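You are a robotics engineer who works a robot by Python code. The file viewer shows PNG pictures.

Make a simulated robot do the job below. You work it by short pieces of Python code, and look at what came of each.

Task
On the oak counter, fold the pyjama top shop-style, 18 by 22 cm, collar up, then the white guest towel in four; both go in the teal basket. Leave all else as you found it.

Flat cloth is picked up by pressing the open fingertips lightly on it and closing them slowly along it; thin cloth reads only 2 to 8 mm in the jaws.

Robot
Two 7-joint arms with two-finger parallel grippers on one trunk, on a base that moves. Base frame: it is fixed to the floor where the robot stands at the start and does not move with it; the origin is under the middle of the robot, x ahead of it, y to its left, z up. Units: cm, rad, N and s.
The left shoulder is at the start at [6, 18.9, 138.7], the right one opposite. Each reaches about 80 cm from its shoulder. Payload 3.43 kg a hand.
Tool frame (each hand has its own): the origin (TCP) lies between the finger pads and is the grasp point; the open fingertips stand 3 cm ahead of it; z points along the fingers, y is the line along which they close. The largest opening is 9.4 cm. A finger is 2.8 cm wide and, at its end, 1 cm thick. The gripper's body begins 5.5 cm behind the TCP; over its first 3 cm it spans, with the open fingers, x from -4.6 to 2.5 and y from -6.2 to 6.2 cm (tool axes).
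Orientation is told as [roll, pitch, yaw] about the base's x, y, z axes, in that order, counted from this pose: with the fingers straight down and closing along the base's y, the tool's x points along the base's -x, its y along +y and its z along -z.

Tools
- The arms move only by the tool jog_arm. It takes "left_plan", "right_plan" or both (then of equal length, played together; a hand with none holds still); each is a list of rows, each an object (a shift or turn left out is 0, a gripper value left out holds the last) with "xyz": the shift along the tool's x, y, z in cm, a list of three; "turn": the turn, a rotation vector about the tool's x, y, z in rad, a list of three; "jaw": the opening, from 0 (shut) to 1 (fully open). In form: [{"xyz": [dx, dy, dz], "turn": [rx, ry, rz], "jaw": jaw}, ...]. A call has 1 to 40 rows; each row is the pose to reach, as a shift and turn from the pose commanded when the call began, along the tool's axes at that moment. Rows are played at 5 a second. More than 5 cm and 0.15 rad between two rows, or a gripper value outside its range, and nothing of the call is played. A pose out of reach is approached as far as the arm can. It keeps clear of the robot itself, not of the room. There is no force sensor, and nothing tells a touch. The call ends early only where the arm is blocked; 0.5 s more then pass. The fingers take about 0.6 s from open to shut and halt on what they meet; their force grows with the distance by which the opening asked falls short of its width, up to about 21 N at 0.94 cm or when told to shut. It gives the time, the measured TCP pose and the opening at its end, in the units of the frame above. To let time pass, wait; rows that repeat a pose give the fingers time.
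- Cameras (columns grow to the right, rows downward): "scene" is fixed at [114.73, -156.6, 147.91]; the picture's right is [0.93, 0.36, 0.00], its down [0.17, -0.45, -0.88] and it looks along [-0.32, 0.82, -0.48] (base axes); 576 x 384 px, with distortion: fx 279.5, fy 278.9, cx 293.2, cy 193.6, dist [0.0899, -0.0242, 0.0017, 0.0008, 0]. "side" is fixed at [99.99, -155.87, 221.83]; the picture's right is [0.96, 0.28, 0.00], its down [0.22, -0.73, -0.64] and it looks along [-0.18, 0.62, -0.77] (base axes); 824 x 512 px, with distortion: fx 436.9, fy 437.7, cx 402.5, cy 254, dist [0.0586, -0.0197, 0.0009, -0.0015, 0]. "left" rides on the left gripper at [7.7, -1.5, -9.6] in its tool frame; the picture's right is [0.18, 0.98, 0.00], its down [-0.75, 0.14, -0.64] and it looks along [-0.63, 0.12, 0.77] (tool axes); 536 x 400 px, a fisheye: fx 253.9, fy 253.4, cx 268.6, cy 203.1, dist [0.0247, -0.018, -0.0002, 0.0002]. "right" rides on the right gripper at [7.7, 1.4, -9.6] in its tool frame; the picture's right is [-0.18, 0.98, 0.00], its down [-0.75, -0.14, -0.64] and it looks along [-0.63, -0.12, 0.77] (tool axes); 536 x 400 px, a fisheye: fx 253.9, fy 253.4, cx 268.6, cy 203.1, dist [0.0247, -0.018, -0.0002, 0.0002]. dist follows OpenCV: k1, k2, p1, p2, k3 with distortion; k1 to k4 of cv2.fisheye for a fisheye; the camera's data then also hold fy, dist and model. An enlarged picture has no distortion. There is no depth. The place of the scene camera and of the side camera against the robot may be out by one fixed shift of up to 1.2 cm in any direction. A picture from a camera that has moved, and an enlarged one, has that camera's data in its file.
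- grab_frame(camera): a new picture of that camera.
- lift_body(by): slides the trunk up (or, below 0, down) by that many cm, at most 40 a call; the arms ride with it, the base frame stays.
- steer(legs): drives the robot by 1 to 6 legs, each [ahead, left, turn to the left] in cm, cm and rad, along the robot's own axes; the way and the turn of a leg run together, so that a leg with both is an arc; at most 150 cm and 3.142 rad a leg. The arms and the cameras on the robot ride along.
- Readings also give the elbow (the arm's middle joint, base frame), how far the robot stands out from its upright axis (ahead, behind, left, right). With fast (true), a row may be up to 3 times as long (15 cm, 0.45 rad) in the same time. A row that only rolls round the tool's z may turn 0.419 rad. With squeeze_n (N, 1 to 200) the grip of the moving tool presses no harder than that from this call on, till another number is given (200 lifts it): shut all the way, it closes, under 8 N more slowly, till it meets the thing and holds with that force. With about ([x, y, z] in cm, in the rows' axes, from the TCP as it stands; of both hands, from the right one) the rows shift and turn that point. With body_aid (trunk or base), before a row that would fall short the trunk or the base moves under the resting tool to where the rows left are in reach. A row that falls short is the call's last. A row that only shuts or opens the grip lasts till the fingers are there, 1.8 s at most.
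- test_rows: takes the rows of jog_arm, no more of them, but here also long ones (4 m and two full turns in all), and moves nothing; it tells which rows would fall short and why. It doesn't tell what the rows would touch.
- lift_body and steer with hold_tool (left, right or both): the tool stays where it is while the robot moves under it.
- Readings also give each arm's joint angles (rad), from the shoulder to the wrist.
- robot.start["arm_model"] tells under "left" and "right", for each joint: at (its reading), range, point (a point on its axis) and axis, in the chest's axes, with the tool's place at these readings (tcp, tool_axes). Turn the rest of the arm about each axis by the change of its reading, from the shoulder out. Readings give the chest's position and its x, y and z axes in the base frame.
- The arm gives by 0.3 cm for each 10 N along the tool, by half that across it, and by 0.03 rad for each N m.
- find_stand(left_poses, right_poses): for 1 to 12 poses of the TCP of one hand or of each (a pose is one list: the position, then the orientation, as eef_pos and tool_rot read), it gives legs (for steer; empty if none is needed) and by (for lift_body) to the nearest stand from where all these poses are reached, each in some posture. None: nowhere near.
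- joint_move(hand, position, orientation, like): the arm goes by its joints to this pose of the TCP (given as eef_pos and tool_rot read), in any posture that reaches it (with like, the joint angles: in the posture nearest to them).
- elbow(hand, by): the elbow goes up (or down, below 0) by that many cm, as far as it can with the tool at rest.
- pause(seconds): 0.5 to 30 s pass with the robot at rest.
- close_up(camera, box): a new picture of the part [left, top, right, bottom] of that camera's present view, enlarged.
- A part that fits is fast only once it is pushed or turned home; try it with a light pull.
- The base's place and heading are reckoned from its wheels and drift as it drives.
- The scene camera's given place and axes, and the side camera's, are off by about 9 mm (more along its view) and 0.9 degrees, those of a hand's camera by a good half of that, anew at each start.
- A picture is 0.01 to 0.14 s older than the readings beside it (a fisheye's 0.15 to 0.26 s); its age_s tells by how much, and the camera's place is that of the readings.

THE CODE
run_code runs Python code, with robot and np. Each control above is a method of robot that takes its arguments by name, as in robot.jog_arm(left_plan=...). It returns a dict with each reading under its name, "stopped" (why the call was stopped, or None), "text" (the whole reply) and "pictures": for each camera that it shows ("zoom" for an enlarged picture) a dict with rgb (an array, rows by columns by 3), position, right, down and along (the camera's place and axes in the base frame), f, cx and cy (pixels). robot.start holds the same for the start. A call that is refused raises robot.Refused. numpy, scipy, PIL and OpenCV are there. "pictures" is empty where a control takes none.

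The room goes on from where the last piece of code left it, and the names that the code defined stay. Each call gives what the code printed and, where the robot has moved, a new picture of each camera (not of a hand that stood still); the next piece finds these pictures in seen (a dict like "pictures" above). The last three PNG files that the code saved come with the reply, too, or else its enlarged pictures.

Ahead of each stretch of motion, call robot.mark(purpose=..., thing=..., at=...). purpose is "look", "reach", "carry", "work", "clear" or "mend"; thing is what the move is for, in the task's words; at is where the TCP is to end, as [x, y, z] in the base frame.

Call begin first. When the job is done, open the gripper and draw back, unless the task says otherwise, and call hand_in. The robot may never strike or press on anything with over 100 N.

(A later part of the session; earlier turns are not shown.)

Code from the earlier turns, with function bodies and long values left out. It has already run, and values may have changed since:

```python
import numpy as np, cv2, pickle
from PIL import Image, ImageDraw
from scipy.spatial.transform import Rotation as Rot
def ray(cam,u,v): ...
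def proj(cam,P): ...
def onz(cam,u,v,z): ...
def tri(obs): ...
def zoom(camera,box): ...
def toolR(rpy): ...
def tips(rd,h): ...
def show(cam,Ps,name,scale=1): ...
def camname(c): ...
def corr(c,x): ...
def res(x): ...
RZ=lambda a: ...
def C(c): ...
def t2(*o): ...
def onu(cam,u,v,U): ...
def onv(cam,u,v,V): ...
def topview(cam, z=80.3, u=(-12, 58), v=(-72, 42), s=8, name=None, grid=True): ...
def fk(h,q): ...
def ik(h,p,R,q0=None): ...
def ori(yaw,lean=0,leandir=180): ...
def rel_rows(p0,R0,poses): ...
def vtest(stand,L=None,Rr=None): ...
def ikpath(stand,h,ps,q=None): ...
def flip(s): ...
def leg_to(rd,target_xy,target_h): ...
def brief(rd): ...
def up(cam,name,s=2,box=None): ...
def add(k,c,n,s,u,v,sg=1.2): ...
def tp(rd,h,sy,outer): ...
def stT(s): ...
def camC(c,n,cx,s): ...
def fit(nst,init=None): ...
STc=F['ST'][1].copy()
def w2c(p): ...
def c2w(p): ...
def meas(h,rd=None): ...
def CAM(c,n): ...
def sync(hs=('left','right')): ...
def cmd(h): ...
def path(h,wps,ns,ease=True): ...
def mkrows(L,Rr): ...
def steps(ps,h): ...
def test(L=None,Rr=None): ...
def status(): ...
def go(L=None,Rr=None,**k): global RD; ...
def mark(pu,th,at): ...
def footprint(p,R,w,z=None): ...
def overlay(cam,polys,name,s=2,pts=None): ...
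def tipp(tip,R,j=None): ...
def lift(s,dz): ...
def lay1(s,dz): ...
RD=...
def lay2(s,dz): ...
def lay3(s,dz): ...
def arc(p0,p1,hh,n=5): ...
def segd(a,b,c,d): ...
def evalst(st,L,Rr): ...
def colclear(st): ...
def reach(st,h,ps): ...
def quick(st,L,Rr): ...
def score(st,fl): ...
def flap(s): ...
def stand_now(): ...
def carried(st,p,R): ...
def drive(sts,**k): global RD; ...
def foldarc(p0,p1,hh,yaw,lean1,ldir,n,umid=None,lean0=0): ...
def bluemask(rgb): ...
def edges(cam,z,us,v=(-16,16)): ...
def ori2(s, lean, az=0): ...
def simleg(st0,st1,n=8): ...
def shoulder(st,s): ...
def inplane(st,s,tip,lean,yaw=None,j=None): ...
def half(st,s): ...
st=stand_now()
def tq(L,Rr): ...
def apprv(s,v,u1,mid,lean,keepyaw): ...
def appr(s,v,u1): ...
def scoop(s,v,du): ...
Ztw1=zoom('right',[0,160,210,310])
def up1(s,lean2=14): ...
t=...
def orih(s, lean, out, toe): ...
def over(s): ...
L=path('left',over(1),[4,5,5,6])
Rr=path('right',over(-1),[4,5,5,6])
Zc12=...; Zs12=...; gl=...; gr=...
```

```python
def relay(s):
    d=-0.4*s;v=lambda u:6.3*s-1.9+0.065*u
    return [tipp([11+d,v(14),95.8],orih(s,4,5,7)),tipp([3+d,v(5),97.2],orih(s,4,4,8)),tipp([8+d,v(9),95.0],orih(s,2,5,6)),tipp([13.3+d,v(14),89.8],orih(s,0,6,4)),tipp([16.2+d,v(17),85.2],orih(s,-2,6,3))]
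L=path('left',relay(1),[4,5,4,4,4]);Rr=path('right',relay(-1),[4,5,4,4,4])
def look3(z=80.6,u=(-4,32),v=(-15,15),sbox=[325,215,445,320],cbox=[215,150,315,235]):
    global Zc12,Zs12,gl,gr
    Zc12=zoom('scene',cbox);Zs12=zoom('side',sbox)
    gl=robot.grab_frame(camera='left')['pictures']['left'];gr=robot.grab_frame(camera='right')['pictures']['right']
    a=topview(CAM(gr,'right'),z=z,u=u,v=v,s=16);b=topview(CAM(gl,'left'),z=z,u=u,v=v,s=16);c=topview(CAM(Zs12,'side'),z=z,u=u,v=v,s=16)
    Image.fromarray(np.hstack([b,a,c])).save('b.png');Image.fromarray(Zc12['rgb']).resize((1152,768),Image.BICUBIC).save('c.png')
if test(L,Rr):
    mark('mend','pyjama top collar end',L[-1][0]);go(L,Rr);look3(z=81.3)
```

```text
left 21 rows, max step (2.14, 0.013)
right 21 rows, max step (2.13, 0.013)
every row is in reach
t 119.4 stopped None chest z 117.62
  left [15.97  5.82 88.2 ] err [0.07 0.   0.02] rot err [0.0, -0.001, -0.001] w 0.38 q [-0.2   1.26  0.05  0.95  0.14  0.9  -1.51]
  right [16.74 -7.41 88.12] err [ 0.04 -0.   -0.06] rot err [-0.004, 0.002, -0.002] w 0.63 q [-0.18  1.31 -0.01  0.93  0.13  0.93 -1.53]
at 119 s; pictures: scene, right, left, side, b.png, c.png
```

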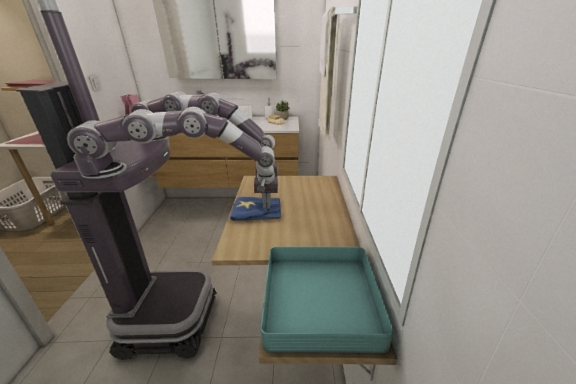

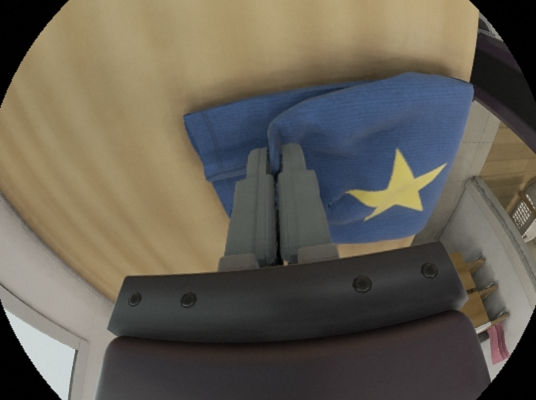

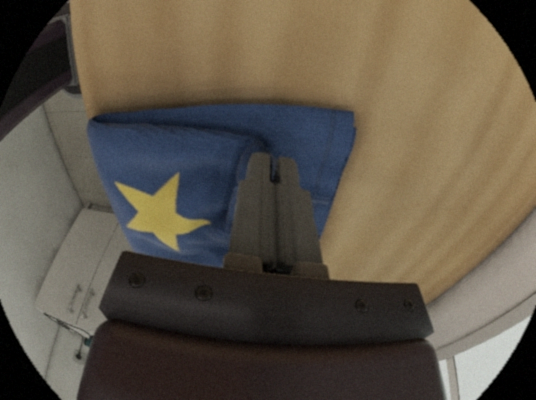

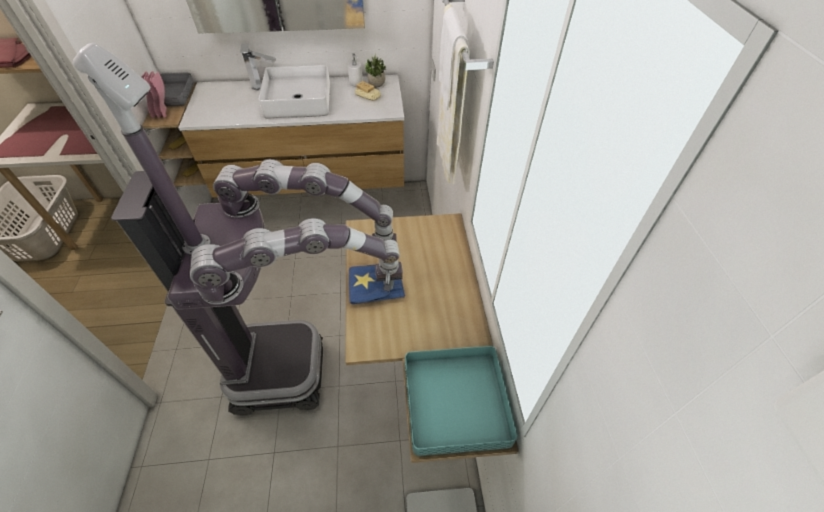

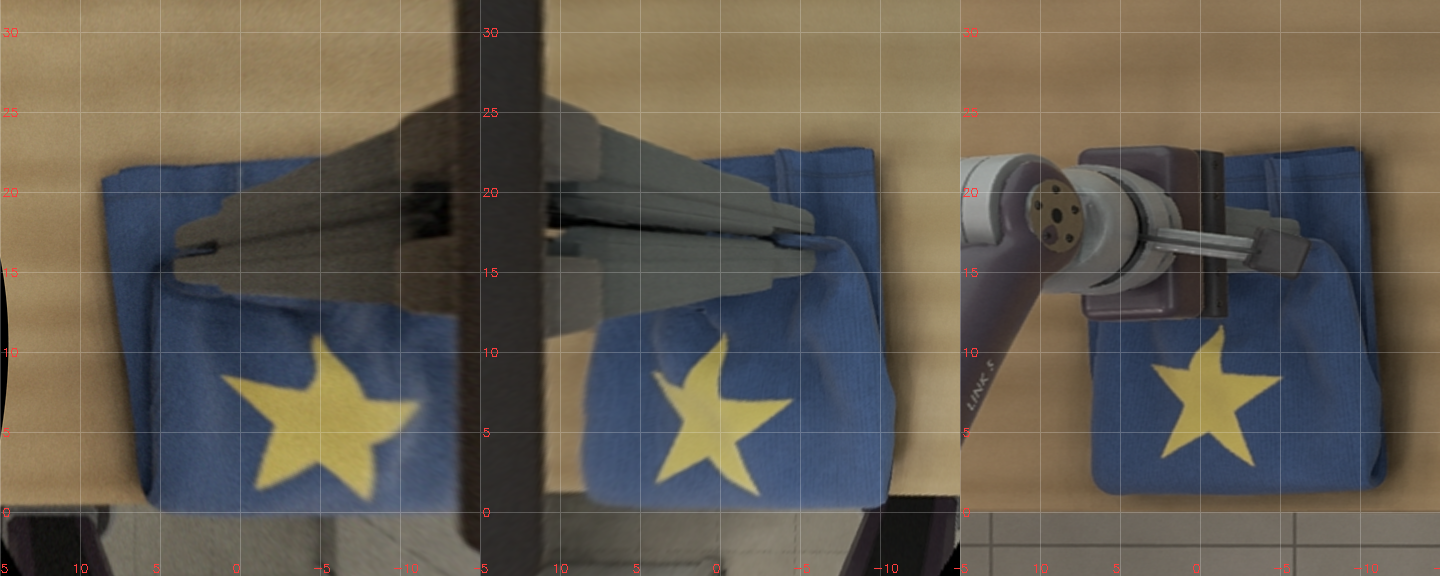

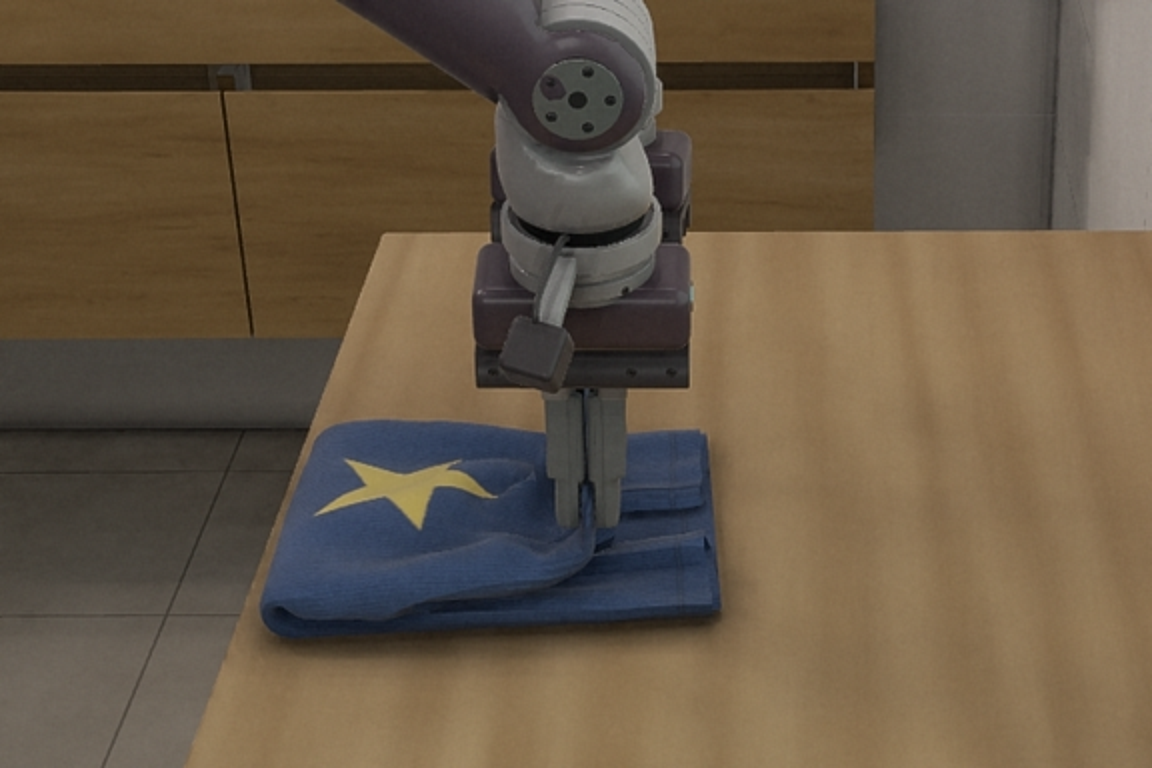

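```python
def rel(s):
    d=-0.3*s;v=6.3*s-0.3
    return [tipp([17.2+d,v,83.9],orih(s,1,5,1),0.0),tipp([20.3+d,v,84.1],orih(s,9,4,0),0.68)]
L=path('left',rel(1),[3,6],ease=False);Rr=path('right',rel(-1),[3,6],ease=False)
if test(L,Rr):
    mark('clear','pyjama top collar end',L[-1][0]);go(L,Rr);look3(z=81.3)
```

```text
left 9 rows, max step (0.55, 0.024)
right 9 rows, max step (0.53, 0.024)
every row is in reach
t 121.7 stopped None chest z 117.62
  left [19.57  6.23 87.09] err [0.04 0.02 0.03] rot err [-0.003, 0.005, -0.004] w 6.44 q [-0.2   1.28  0.07  0.93  0.06  0.7  -1.41]
  right [20.15 -6.75 87.01] err [ 0.02  0.06 -0.05] rot err [0.004, 0.005, 0.002] w 6.44 q [-0.2   1.33  0.01  0.91  0.06  0.73 -1.42]
at 122 s; pictures: scene, right, left, side, b.png, c.png
```

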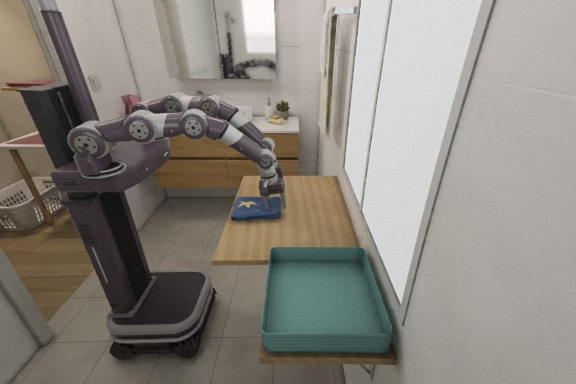

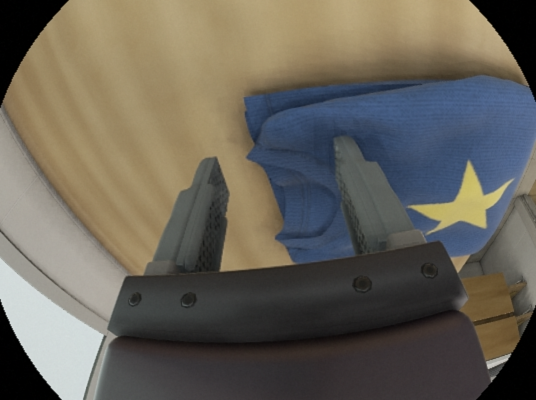

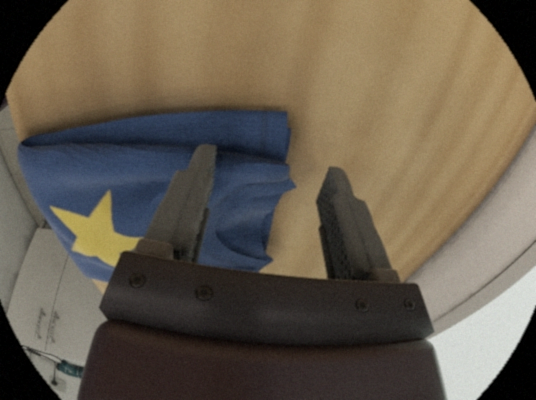

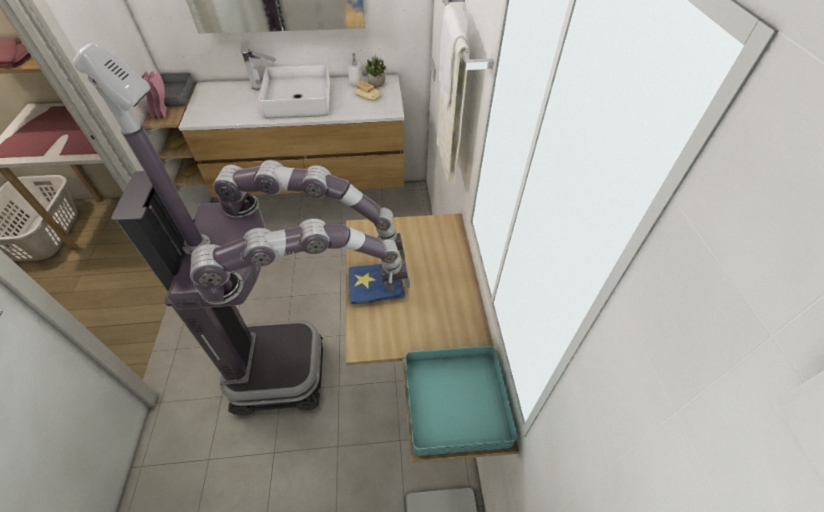

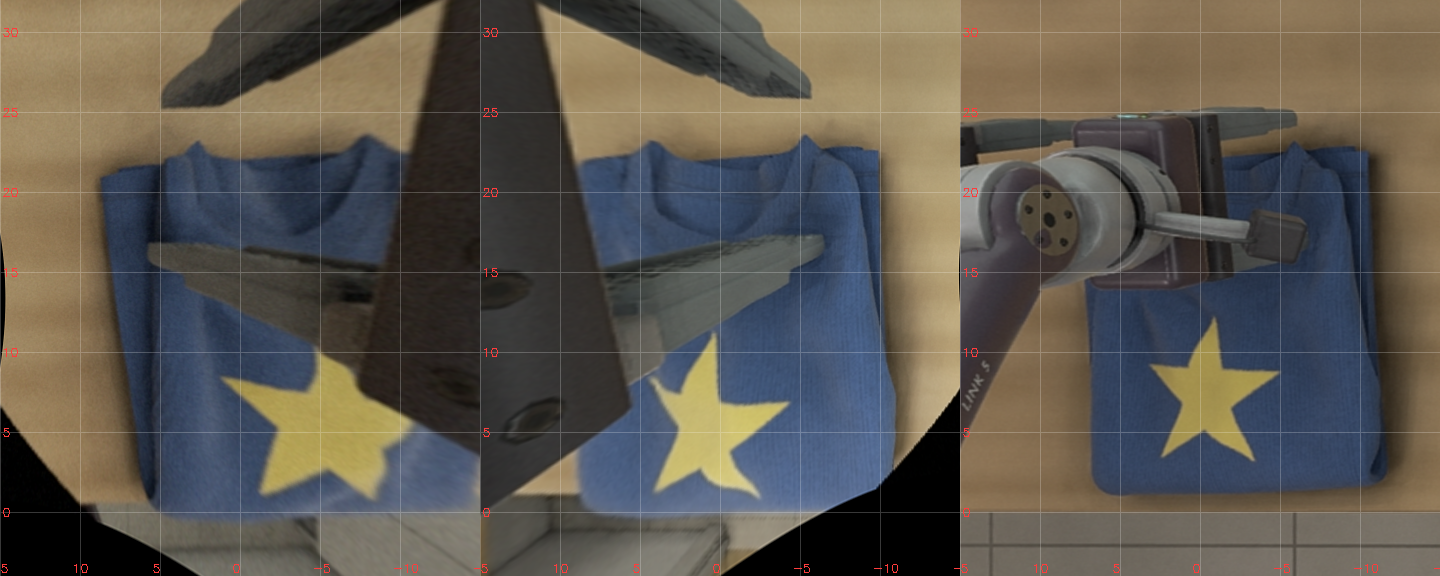

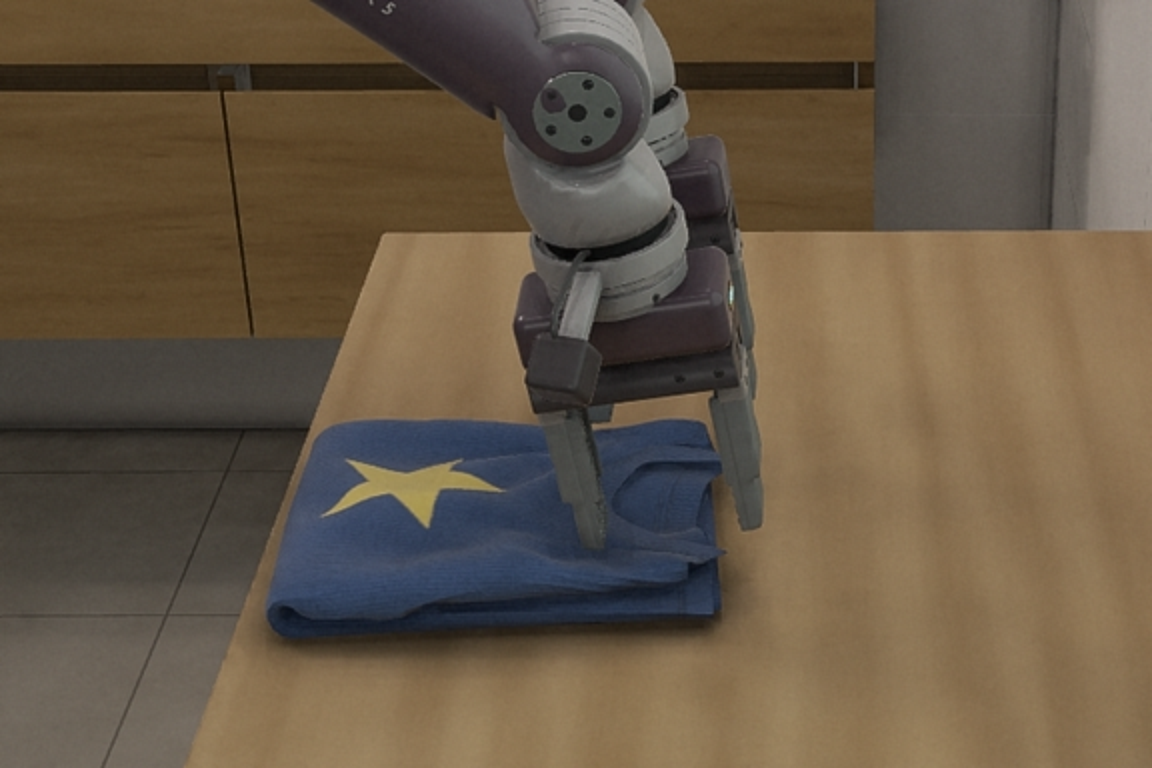

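```python
def clr(s):
    v=6.3*s-1.0
    return [tipp([19.3,6.3*s-0.3,86.8],orih(s,9,3,0),0.68),tipp([13.5,v,87.5],orih(s,2,1,0),0.6)]
L=path('left',clr(1),[3,4]);Rr=path('right',clr(-1),[3,4])
if test(L,Rr):
    mark('clear','pyjama top',L[-1][0]);go(L,Rr);look3(z=81.3)
Zsb=zoom('side',[385,335,535,470]);Zcb=zoom('scene',[245,235,410,370])
Image.fromarray(np.hstack([Zsb['rgb'][:511],np.pad(Zcb['rgb'],((0,511-384),(0,0),(0,0)))])).save('a.png')
```

```text
left 7 rows, max step (1.74, 0.032)
right 7 rows, max step (1.68, 0.032)
every row is in reach
t 124.0 stopped None chest z 117.62
  left [13.41  5.36 90.5 ] err [0.01 0.   0.  ] rot err [0.001, -0.002, 0.005] w 5.63 q [-0.26  1.04  0.15  1.18  0.01  0.72 -1.31]
  right [13.41 -7.28 90.49] err [ 0.01  0.07 -0.01] rot err [-0.0, 0.003, -0.003] w 5.63 q [-0.23  1.06  0.11  1.22  0.01  0.72 -1.35]
at 124 s; pictures: scene, right, left, side, b.png, c.png, a.png
```

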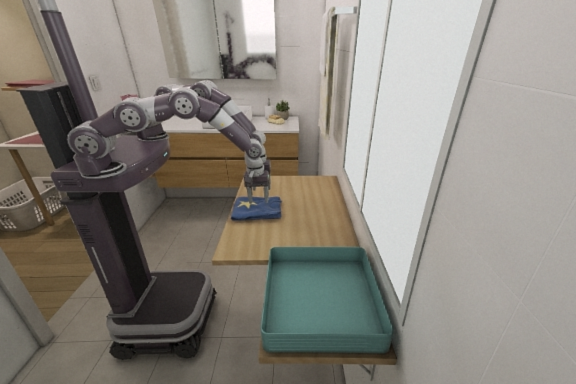

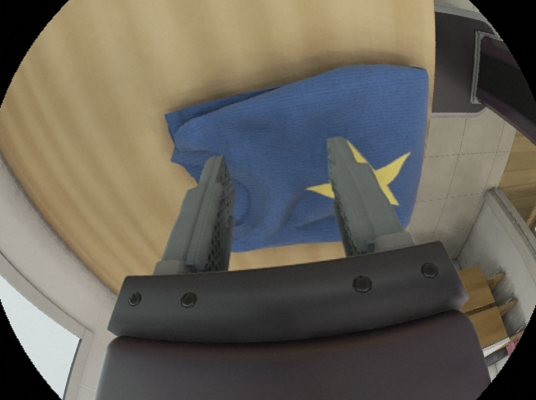

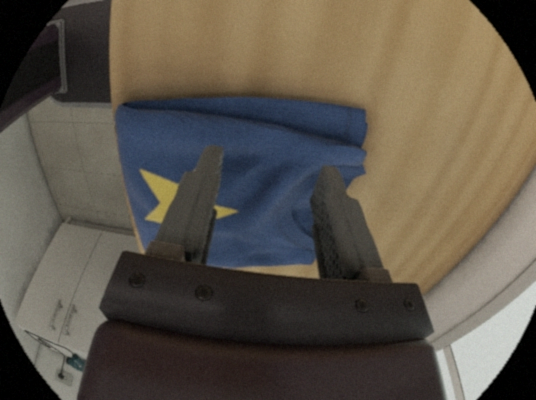

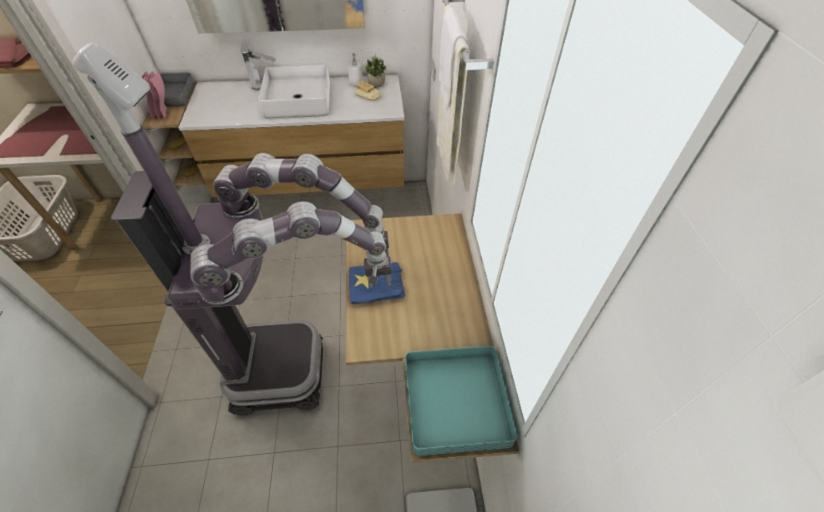

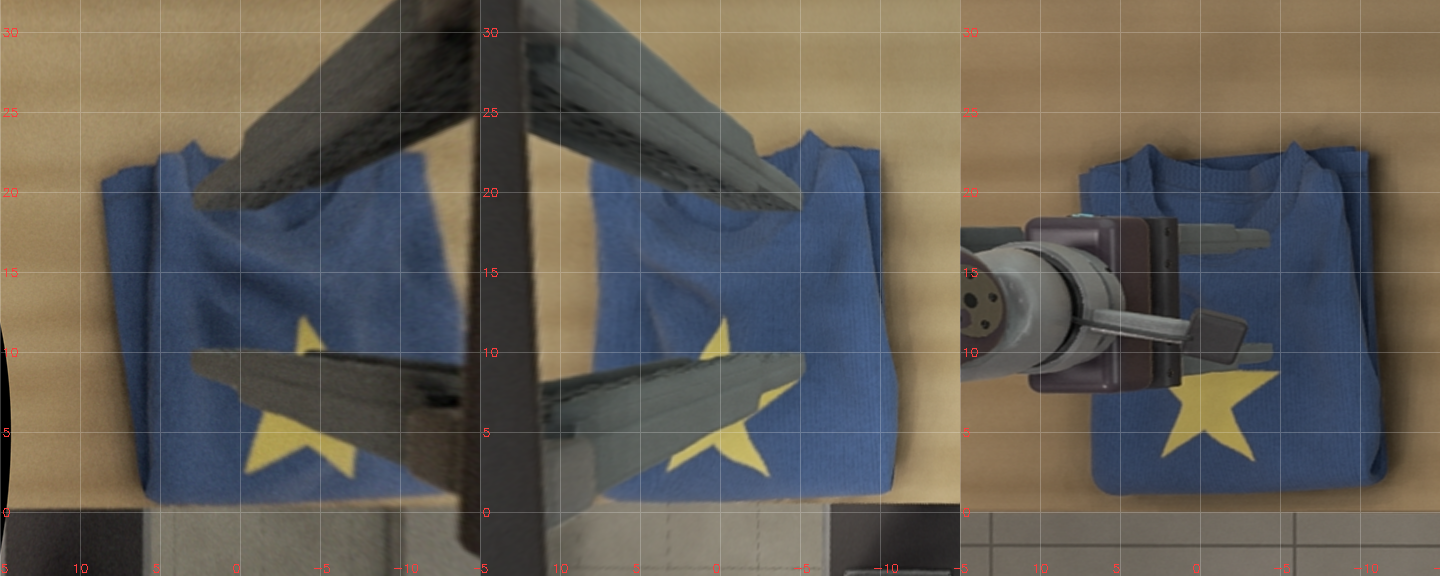

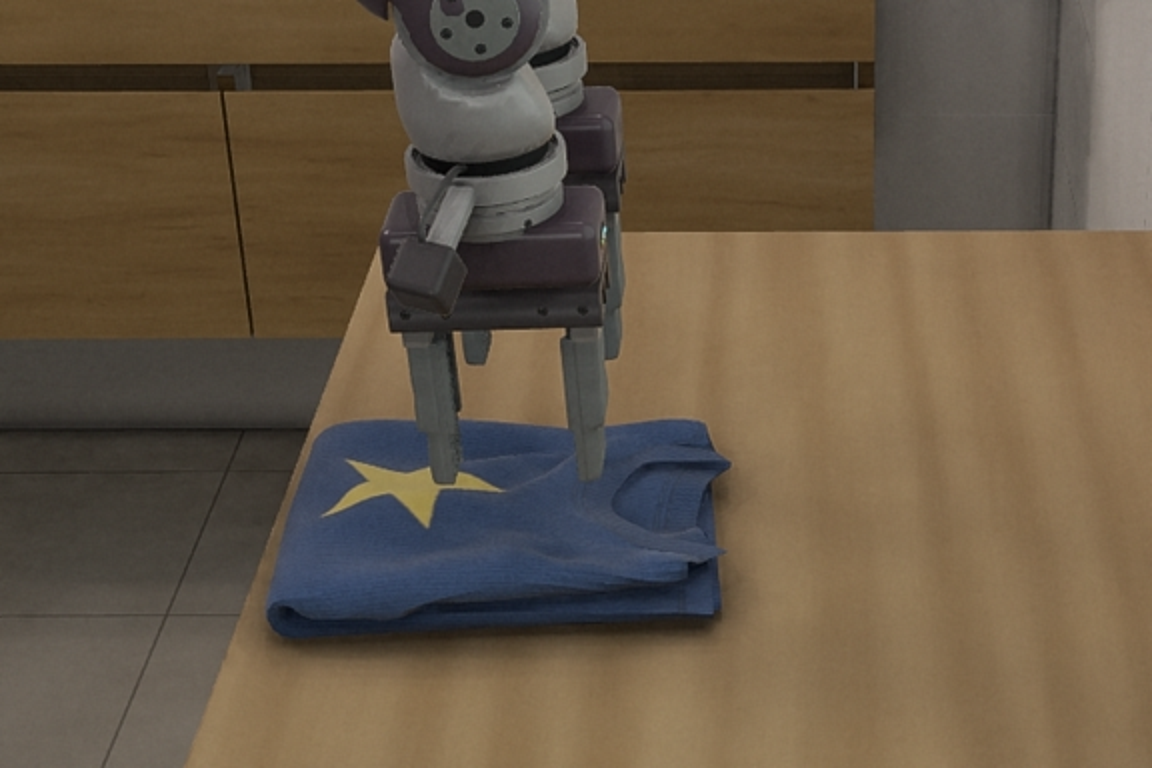

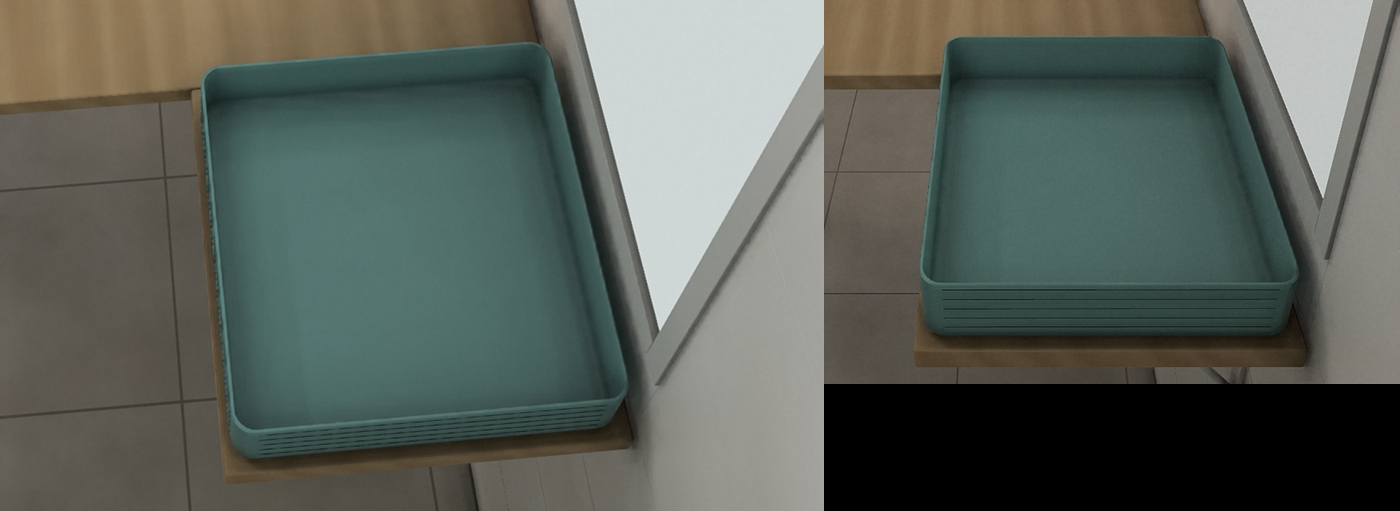

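```python
cl,cr,cc,cs=CAM(gl,'left'),CAM(gr,'right'),CAM(Zc12,'scene'),CAM(Zs12,'side')
def tv(px,py,x0,z=81.3,u=(-4,32),v=(-15,15),s=16): return np.array([u[1]-py/s,v[1]-(px-x0)/s,z])
def viaTop(cam,P): return (cam,*proj(cam,P)[0])
for nm,a,b,c,d in [('star tip',(303,316),(724,317),None,(502,491)),('star BL',(245,473),(667,471),(1162,457),(345,459)),('star BR',(354,478),(769,476),(1255,461),(323,516)),('neckL',(194,141),None,(1149,144),(731,465)),('neckR',None,(809,131),(1294,143),(724,552)),('hemR',None,(880,150),(1368,152),(718,612)),('hemL',(102,179),None,(1080,175),None)]:
    o=[]
    if a:o.append(viaTop(cl,tv(*a,0)))
    if b:o.append(viaTop(cr,tv(*b,480)))
    if c:o.append(viaTop(cs,tv(*c,960)))
    if d:o.append((cc,d[0]/2,d[1]/2))
    print(nm,*tri(o))
a=topview(CAM(Zsb,'side'),z=80.3,u=(16,56),v=(-72,-32),s=14);b=topview(CAM(Zsb,'side'),z=86.9,u=(16,56),v=(-72,-32),s=14);c=topview(CAM(Zcb,'scene'),z=86.9,u=(16,56),v=(-72,-32),s=14)
Image.fromarray(np.hstack([a,b,c])).save('a.png')
```

```text
star tip [12.08 -2.07 83.22] [0.12, 0.27, 0.32]
star BL [ 3.53  1.12 83.16] [0.16, 0.28, 0.16, 0.17]
star BR [ 3.36 -4.72 83.33] [0.19, 0.31, 0.18, 0.21]
neckL [23.01  2.99 81.5 ] [0.05, 0.03, 0.04]
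neckR [23.07 -6.24 82.07] [0.31, 0.17, 0.14]
hemR [ 22.7  -10.04  80.94] [0.16, 0.26, 0.11]
hemL [21.19  8.35 80.33] [0.1, 0.1]
at 124 s; pictures: a.png
```

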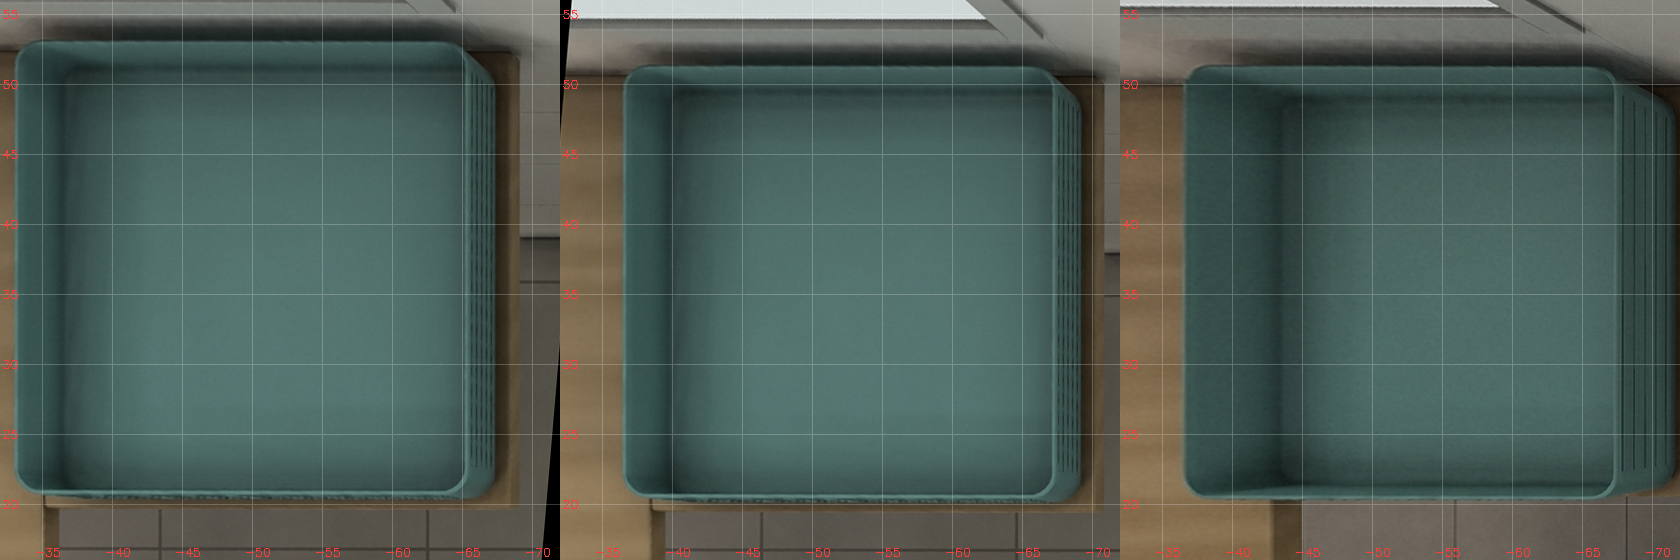

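```python
L=path('left',[tipp([12,4.8,81.8],orih(1,0,2,0),0.6)],[5]);Rr=path('right',[tipp([12,-7.2,81.6],orih(-1,0,2,0),0.6)],[5])
if test(L,Rr):
    mark('reach','pyjama top',L[-1][0]);go(L,Rr)
Z=zoom('scene',[215,165,305,235])
```

```text
left 5 rows, max step (1.54, 0.008)
right 5 rows, max step (1.59, 0.008)
every row is in reach
t 125.3 stopped None chest z 117.63
  left [12.04  4.9  84.86] err [ 0.04 -0.    0.06] rot err [0.004, -0.005, 0.003] w 5.63 q [-0.26  1.15  0.18  1.13  0.04  0.66 -1.34]
  right [12.03 -7.28 84.62] err [0.03 0.02 0.02] rot err [-0.002, -0.003, -0.005] w 5.6 q [-0.23  1.16  0.15  1.18  0.05  0.64 -1.39]
at 125 s; pictures: scene, right, left, side, 262_zoom.png
```

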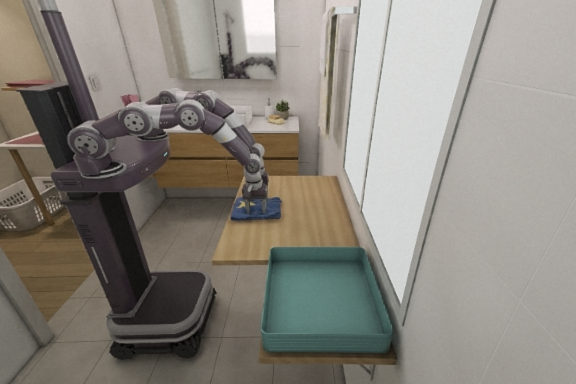

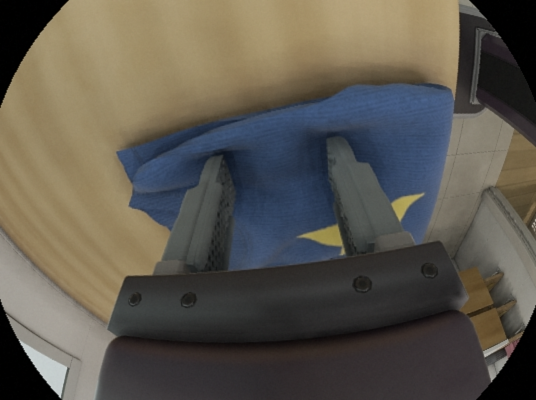

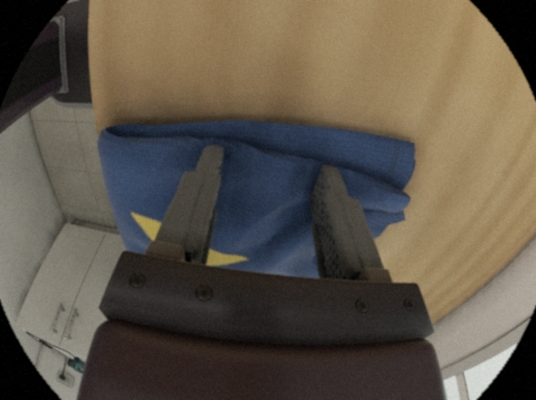

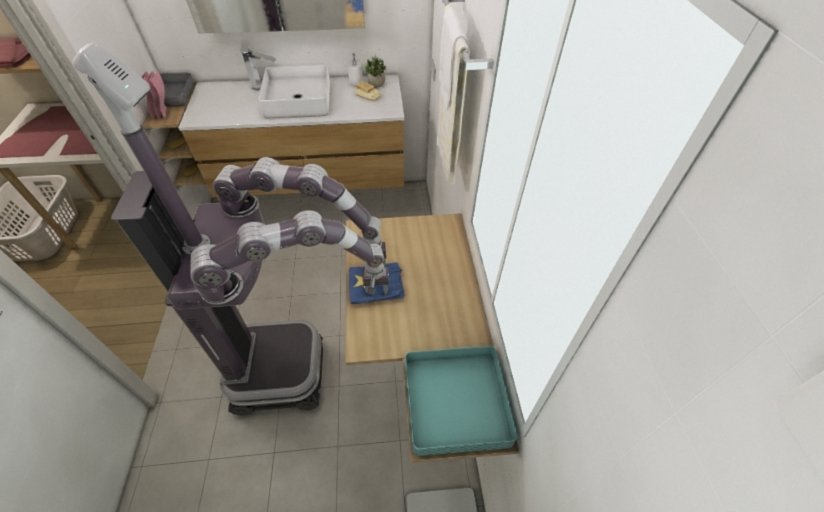

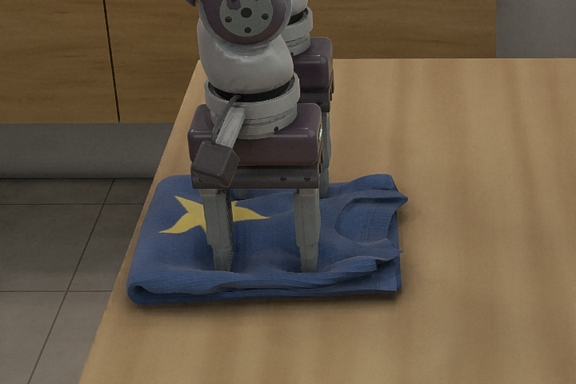

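```python
L=path('left',[tipp([11.9,4.8,81.68],orih(1,0,2,0),0.6),tipp([9.5,4.8,81.68],orih(1,0,2,0.8),0.6)],[1,4],ease=False)
Rr=path('right',[tipp([11.9,-7.2,81.35],orih(-1,0,2,0),0.6),tipp([9.15,-7.2,81.35],orih(-1,0,2,-0.8),0.6)],[1,4],ease=False)
mark('carry','pyjama top',[6.5,4.8,84.7]);go(L,Rr);look3(z=81.0,u=(-8,28))
```

```text
t 126.8 stopped None chest z 117.61
  left [ 9.54  4.87 84.77] err [ 0.04 -0.03  0.09] rot err [0.002, 0.001, -0.004] w 5.6 q [-0.28  1.08  0.23  1.24  0.06  0.58 -1.35]
  right [ 9.14 -7.28 84.4 ] err [-0.01  0.02  0.05] rot err [0.0, -0.0, -0.001] w 5.6 q [-0.24  1.08  0.21  1.3   0.06  0.54 -1.38]
at 127 s; pictures: scene, right, left, side, b.png, c.png
```

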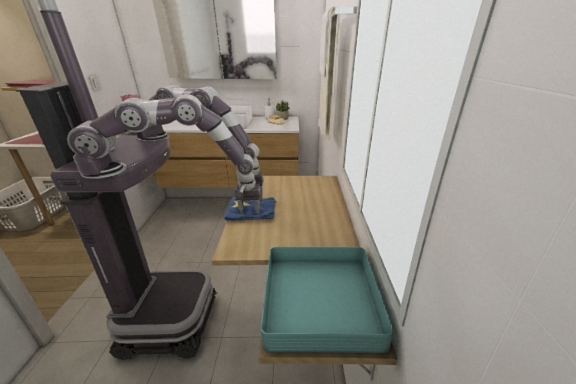

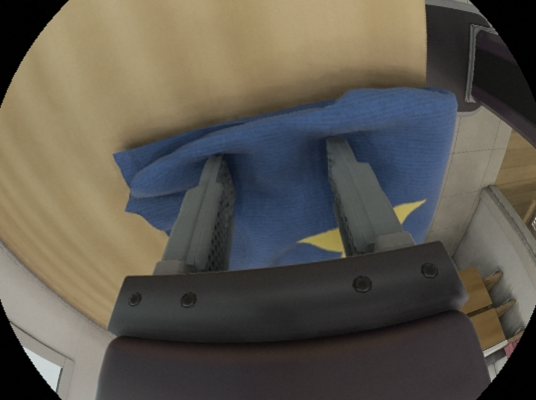

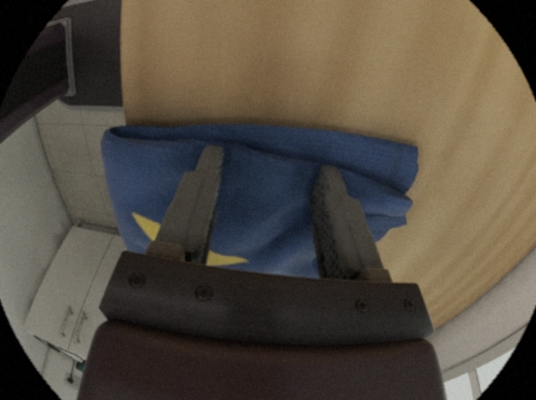

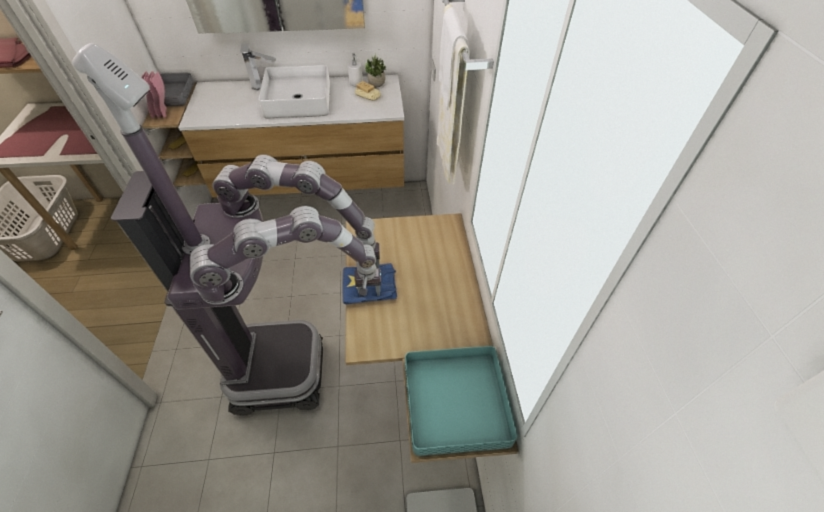

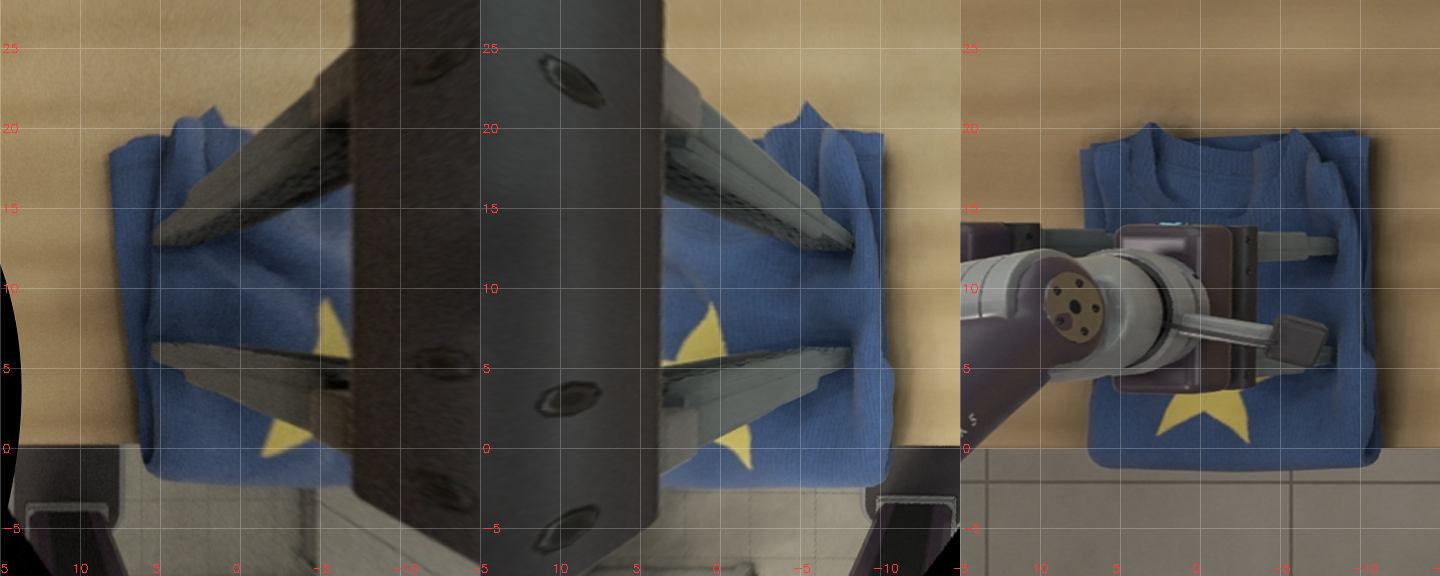

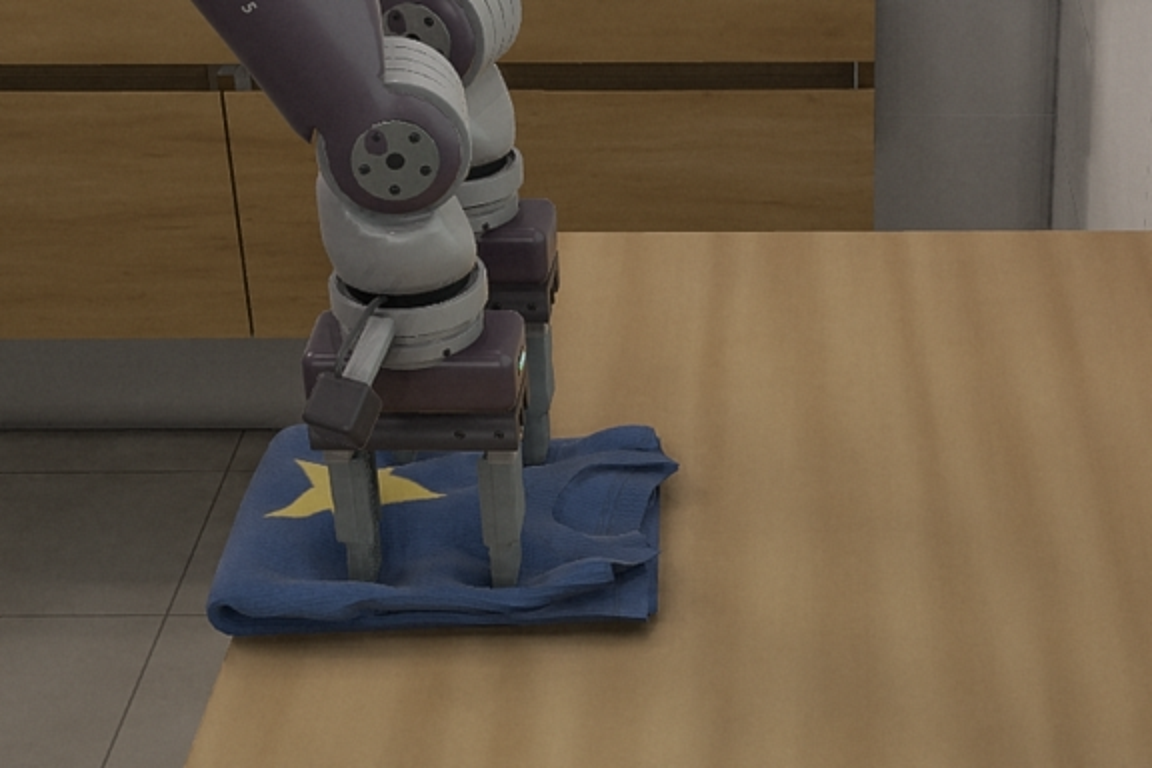

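```python
L=path('left',[tipp([6.2,4.8,81.68],orih(1,0,2,1.5),0.6)],[5],ease=False)
Rr=path('right',[tipp([5.6,-7.2,81.35],orih(-1,0,2,-1.5),0.6)],[5],ease=False)
go(L,Rr)
st=stand_now()
def appr2(s,v):
    return [inplane(st,s,[5.5,v+1*s,87],1,None,0.65),inplane(st,s,[-2,v+2*s,89],30,None,0.8),inplane(st,s,[-5.8,v+1.2*s,84.3],55,None,0.8),tipp([-5,v+0.8*s,81.4],ori2(s,64,14),0.8),tipp([-1.3+(0.2 if s<0 else 0),v,81.1],ori2(s,68,13),0.8)]
for ns in([3,5,4,3,4],[3,4,4,3,4],[4,6,5,3,4]):
    L=path('left',appr2(1,4.0),ns);Rr=path('right',appr2(-1,-7.8),ns);t=tq(L,Rr);print(steps(L,'left'),t)
    if 'every' in t:break
print(np.array([np.r_[p[0]+p[1]@[0,-4.7*p[2],3],p[0]+p[1]@[0,4.7*p[2],3]] for p in L]))
```

```text
t 128.2 stopped None chest z 117.61
  left [ 6.16  4.91 84.71] err [-0.04  0.    0.03] rot err [0.002, 0.003, 0.001] w 5.6 q [-0.29  0.98  0.3   1.38  0.07  0.47 -1.36]
  right [ 5.63 -7.29 84.41] err [0.03 0.01 0.06] rot err [-0.002, -0.004, 0.0] w 5.6 q [-0.26  0.98  0.28  1.45  0.08  0.42 -1.36]
(2.26, 0.11) left hand would fall short: row 12, 13, 14, 15, 16 (row 12: the arm would meet the robot's body; short by 0.6 cm and 0.035 rad; another posture of the arm reach
(2.88, 0.127) left hand would fall short: row 11, 12, 13, 14, 15 (row 11: the arm would meet the robot's body; short by 0.6 cm and 0.035 rad; another posture of the arm reach
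(1.93, 0.088) left hand would fall short: row 15, 16, 17, 18, 19 (row 15: the arm would meet the robot's body; short by 0.7 cm and 0.052 rad; another posture of the arm reach
[[ 3.29  5.11 82.8   9.02  4.55 82.84]
 [ 3.11  5.38 84.43  8.9   4.38 84.49]
 [ 2.87  5.65 86.    8.69  4.22 86.08]
 [ 2.6   5.94 86.95  8.4   4.06 87.05]
 [ 2.02  6.05 87.13  8.02  4.07 87.78]
 [ 0.84  6.3  87.27  6.96  4.23 88.49]
 [-0.72  6.6  87.35  5.49  4.46 89.17]
 [-2.38  6.89 87.35  3.85  4.7  89.8 ]
 [-3.91  7.09 87.28  2.29  4.86 90.38]
 [-5.06  7.12 87.12  1.06  4.88 90.88]
 [-5.89  6.97 86.58 -0.13  4.79 90.89]
 [-6.75  6.79 85.45 -1.38  4.69 90.29]
 [-7.46  6.57 84.   -2.54  4.57 89.32]
 [-7.86  6.33 82.5  -3.41  4.45 88.26]
 [-7.78  6.06 81.22 -3.82  4.34 87.38]
 [-7.47  5.82 79.94 -3.74  4.41 86.32]
 [-7.07  5.49 78.69 -3.59  4.4  85.26]
 [-6.6   5.2  78.02 -3.4   4.4  84.78]
 [-5.89  4.94 77.83 -2.81  4.18 84.65]
 [-4.71  4.67 77.7  -1.74  3.96 84.57]
 [-3.5   4.45 77.62 -0.64  3.77 84.55]
 [-2.67  4.32 77.61  0.07  3.68 84.59]]
at 128 s; pictures: scene, right, left, side
```

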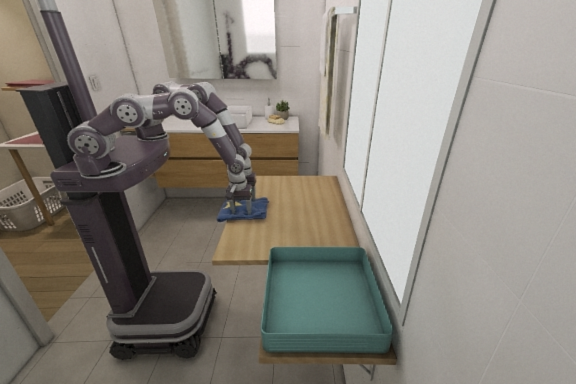

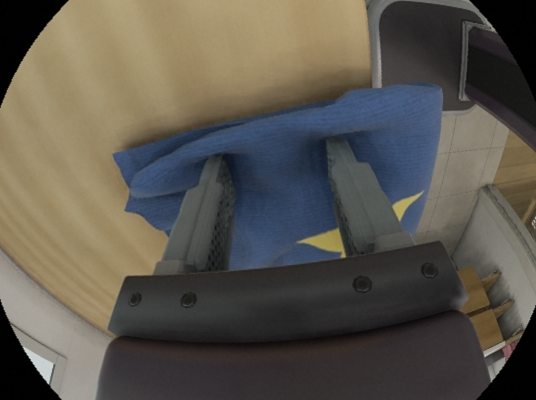

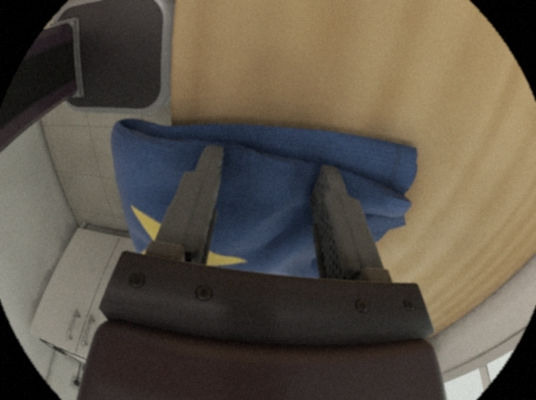

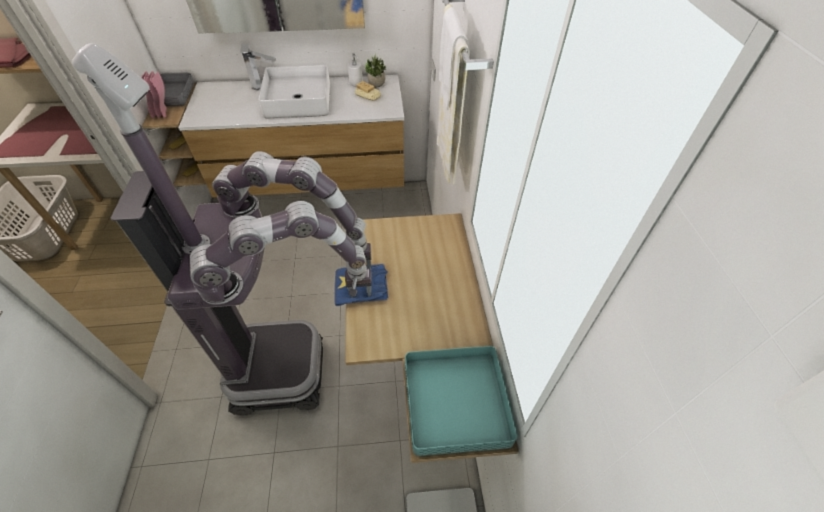

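```python
def appr2(s,v):
    return [inplane(st,s,[5.5,v+1*s,87],1,None,0.65),inplane(st,s,[-1,v+1.5*s,88.5],28,None,0.8),inplane(st,s,[-4.0,v+1.0*s,84.0],48,None,0.8),tipp([-3.7,v+0.6*s,80.9],ori2(s,58,16),0.8),tipp([-1.3+(0.2 if s<0 else 0),v,81.0],ori2(s,65,14),0.8)]
for ns in([3,5,4,3,3],[3,4,4,3,3],[4,6,5,3,4]):
    L=path('left',appr2(1,4.1),ns);Rr=path('right',appr2(-1,-7.8),ns);t=tq(L,Rr);print(steps(L,'left'),t)
    if 'every' in t:break
print(np.array([np.r_[p[0]+p[1]@[0,-4.7*p[2],3],p[0]+p[1]@[0,4.7*p[2],3]] for p in L[7:]]))
if 'every' in t:
    mark('reach','pyjama top folded edge',L[-1][0]);go(L,Rr)
    Z=zoom('scene',[195,175,275,245]);Z=zoom('left',[150,80,390,280]);Z=zoom('right',[150,80,390,280])
```

```text
(2.27, 0.096) every row is in reach
[[-4.12  6.75 86.73  2.12  4.45 90.27]
 [-4.97  6.61 86.01  0.93  4.38 90.11]
 [-5.78  6.45 84.51 -0.26  4.3  89.14]
 [-6.32  6.27 82.74 -1.21  4.21 87.87]
 [-6.32  6.07 81.21 -1.68  4.13 86.79]
 [-6.11  5.84 79.77 -1.71  4.19 85.64]
 [-5.87  5.55 78.39 -1.75  4.17 84.52]
 [-5.62  5.25 77.71 -1.78  4.15 84.09]
 [-4.93  4.97 77.62 -1.34  3.98 84.15]
 [-3.75  4.68 77.58 -0.41  3.8  84.26]
 [-2.84  4.48 77.59  0.24  3.72 84.41]]
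t 132.8 stopped None chest z 117.28
  left [-3.97  4.72 82.28] err [-0.03 -0.03  0.01] rot err [0.002, -0.002, 0.002] w 7.53 q [-0.58  0.94  1.04  1.59  0.31 -1.55 -1.43]
  right [-3.73 -8.37 82.28] err [0.   0.09 0.01] rot err [-0.004, -0.002, -0.001] w 7.46 q [-0.38  0.9   1.14  1.55  0.12 -1.58 -1.51]
at 133 s; pictures: scene, right, left, side, 277_zoom.png, 278_zoom.png, 279_zoom.png
```

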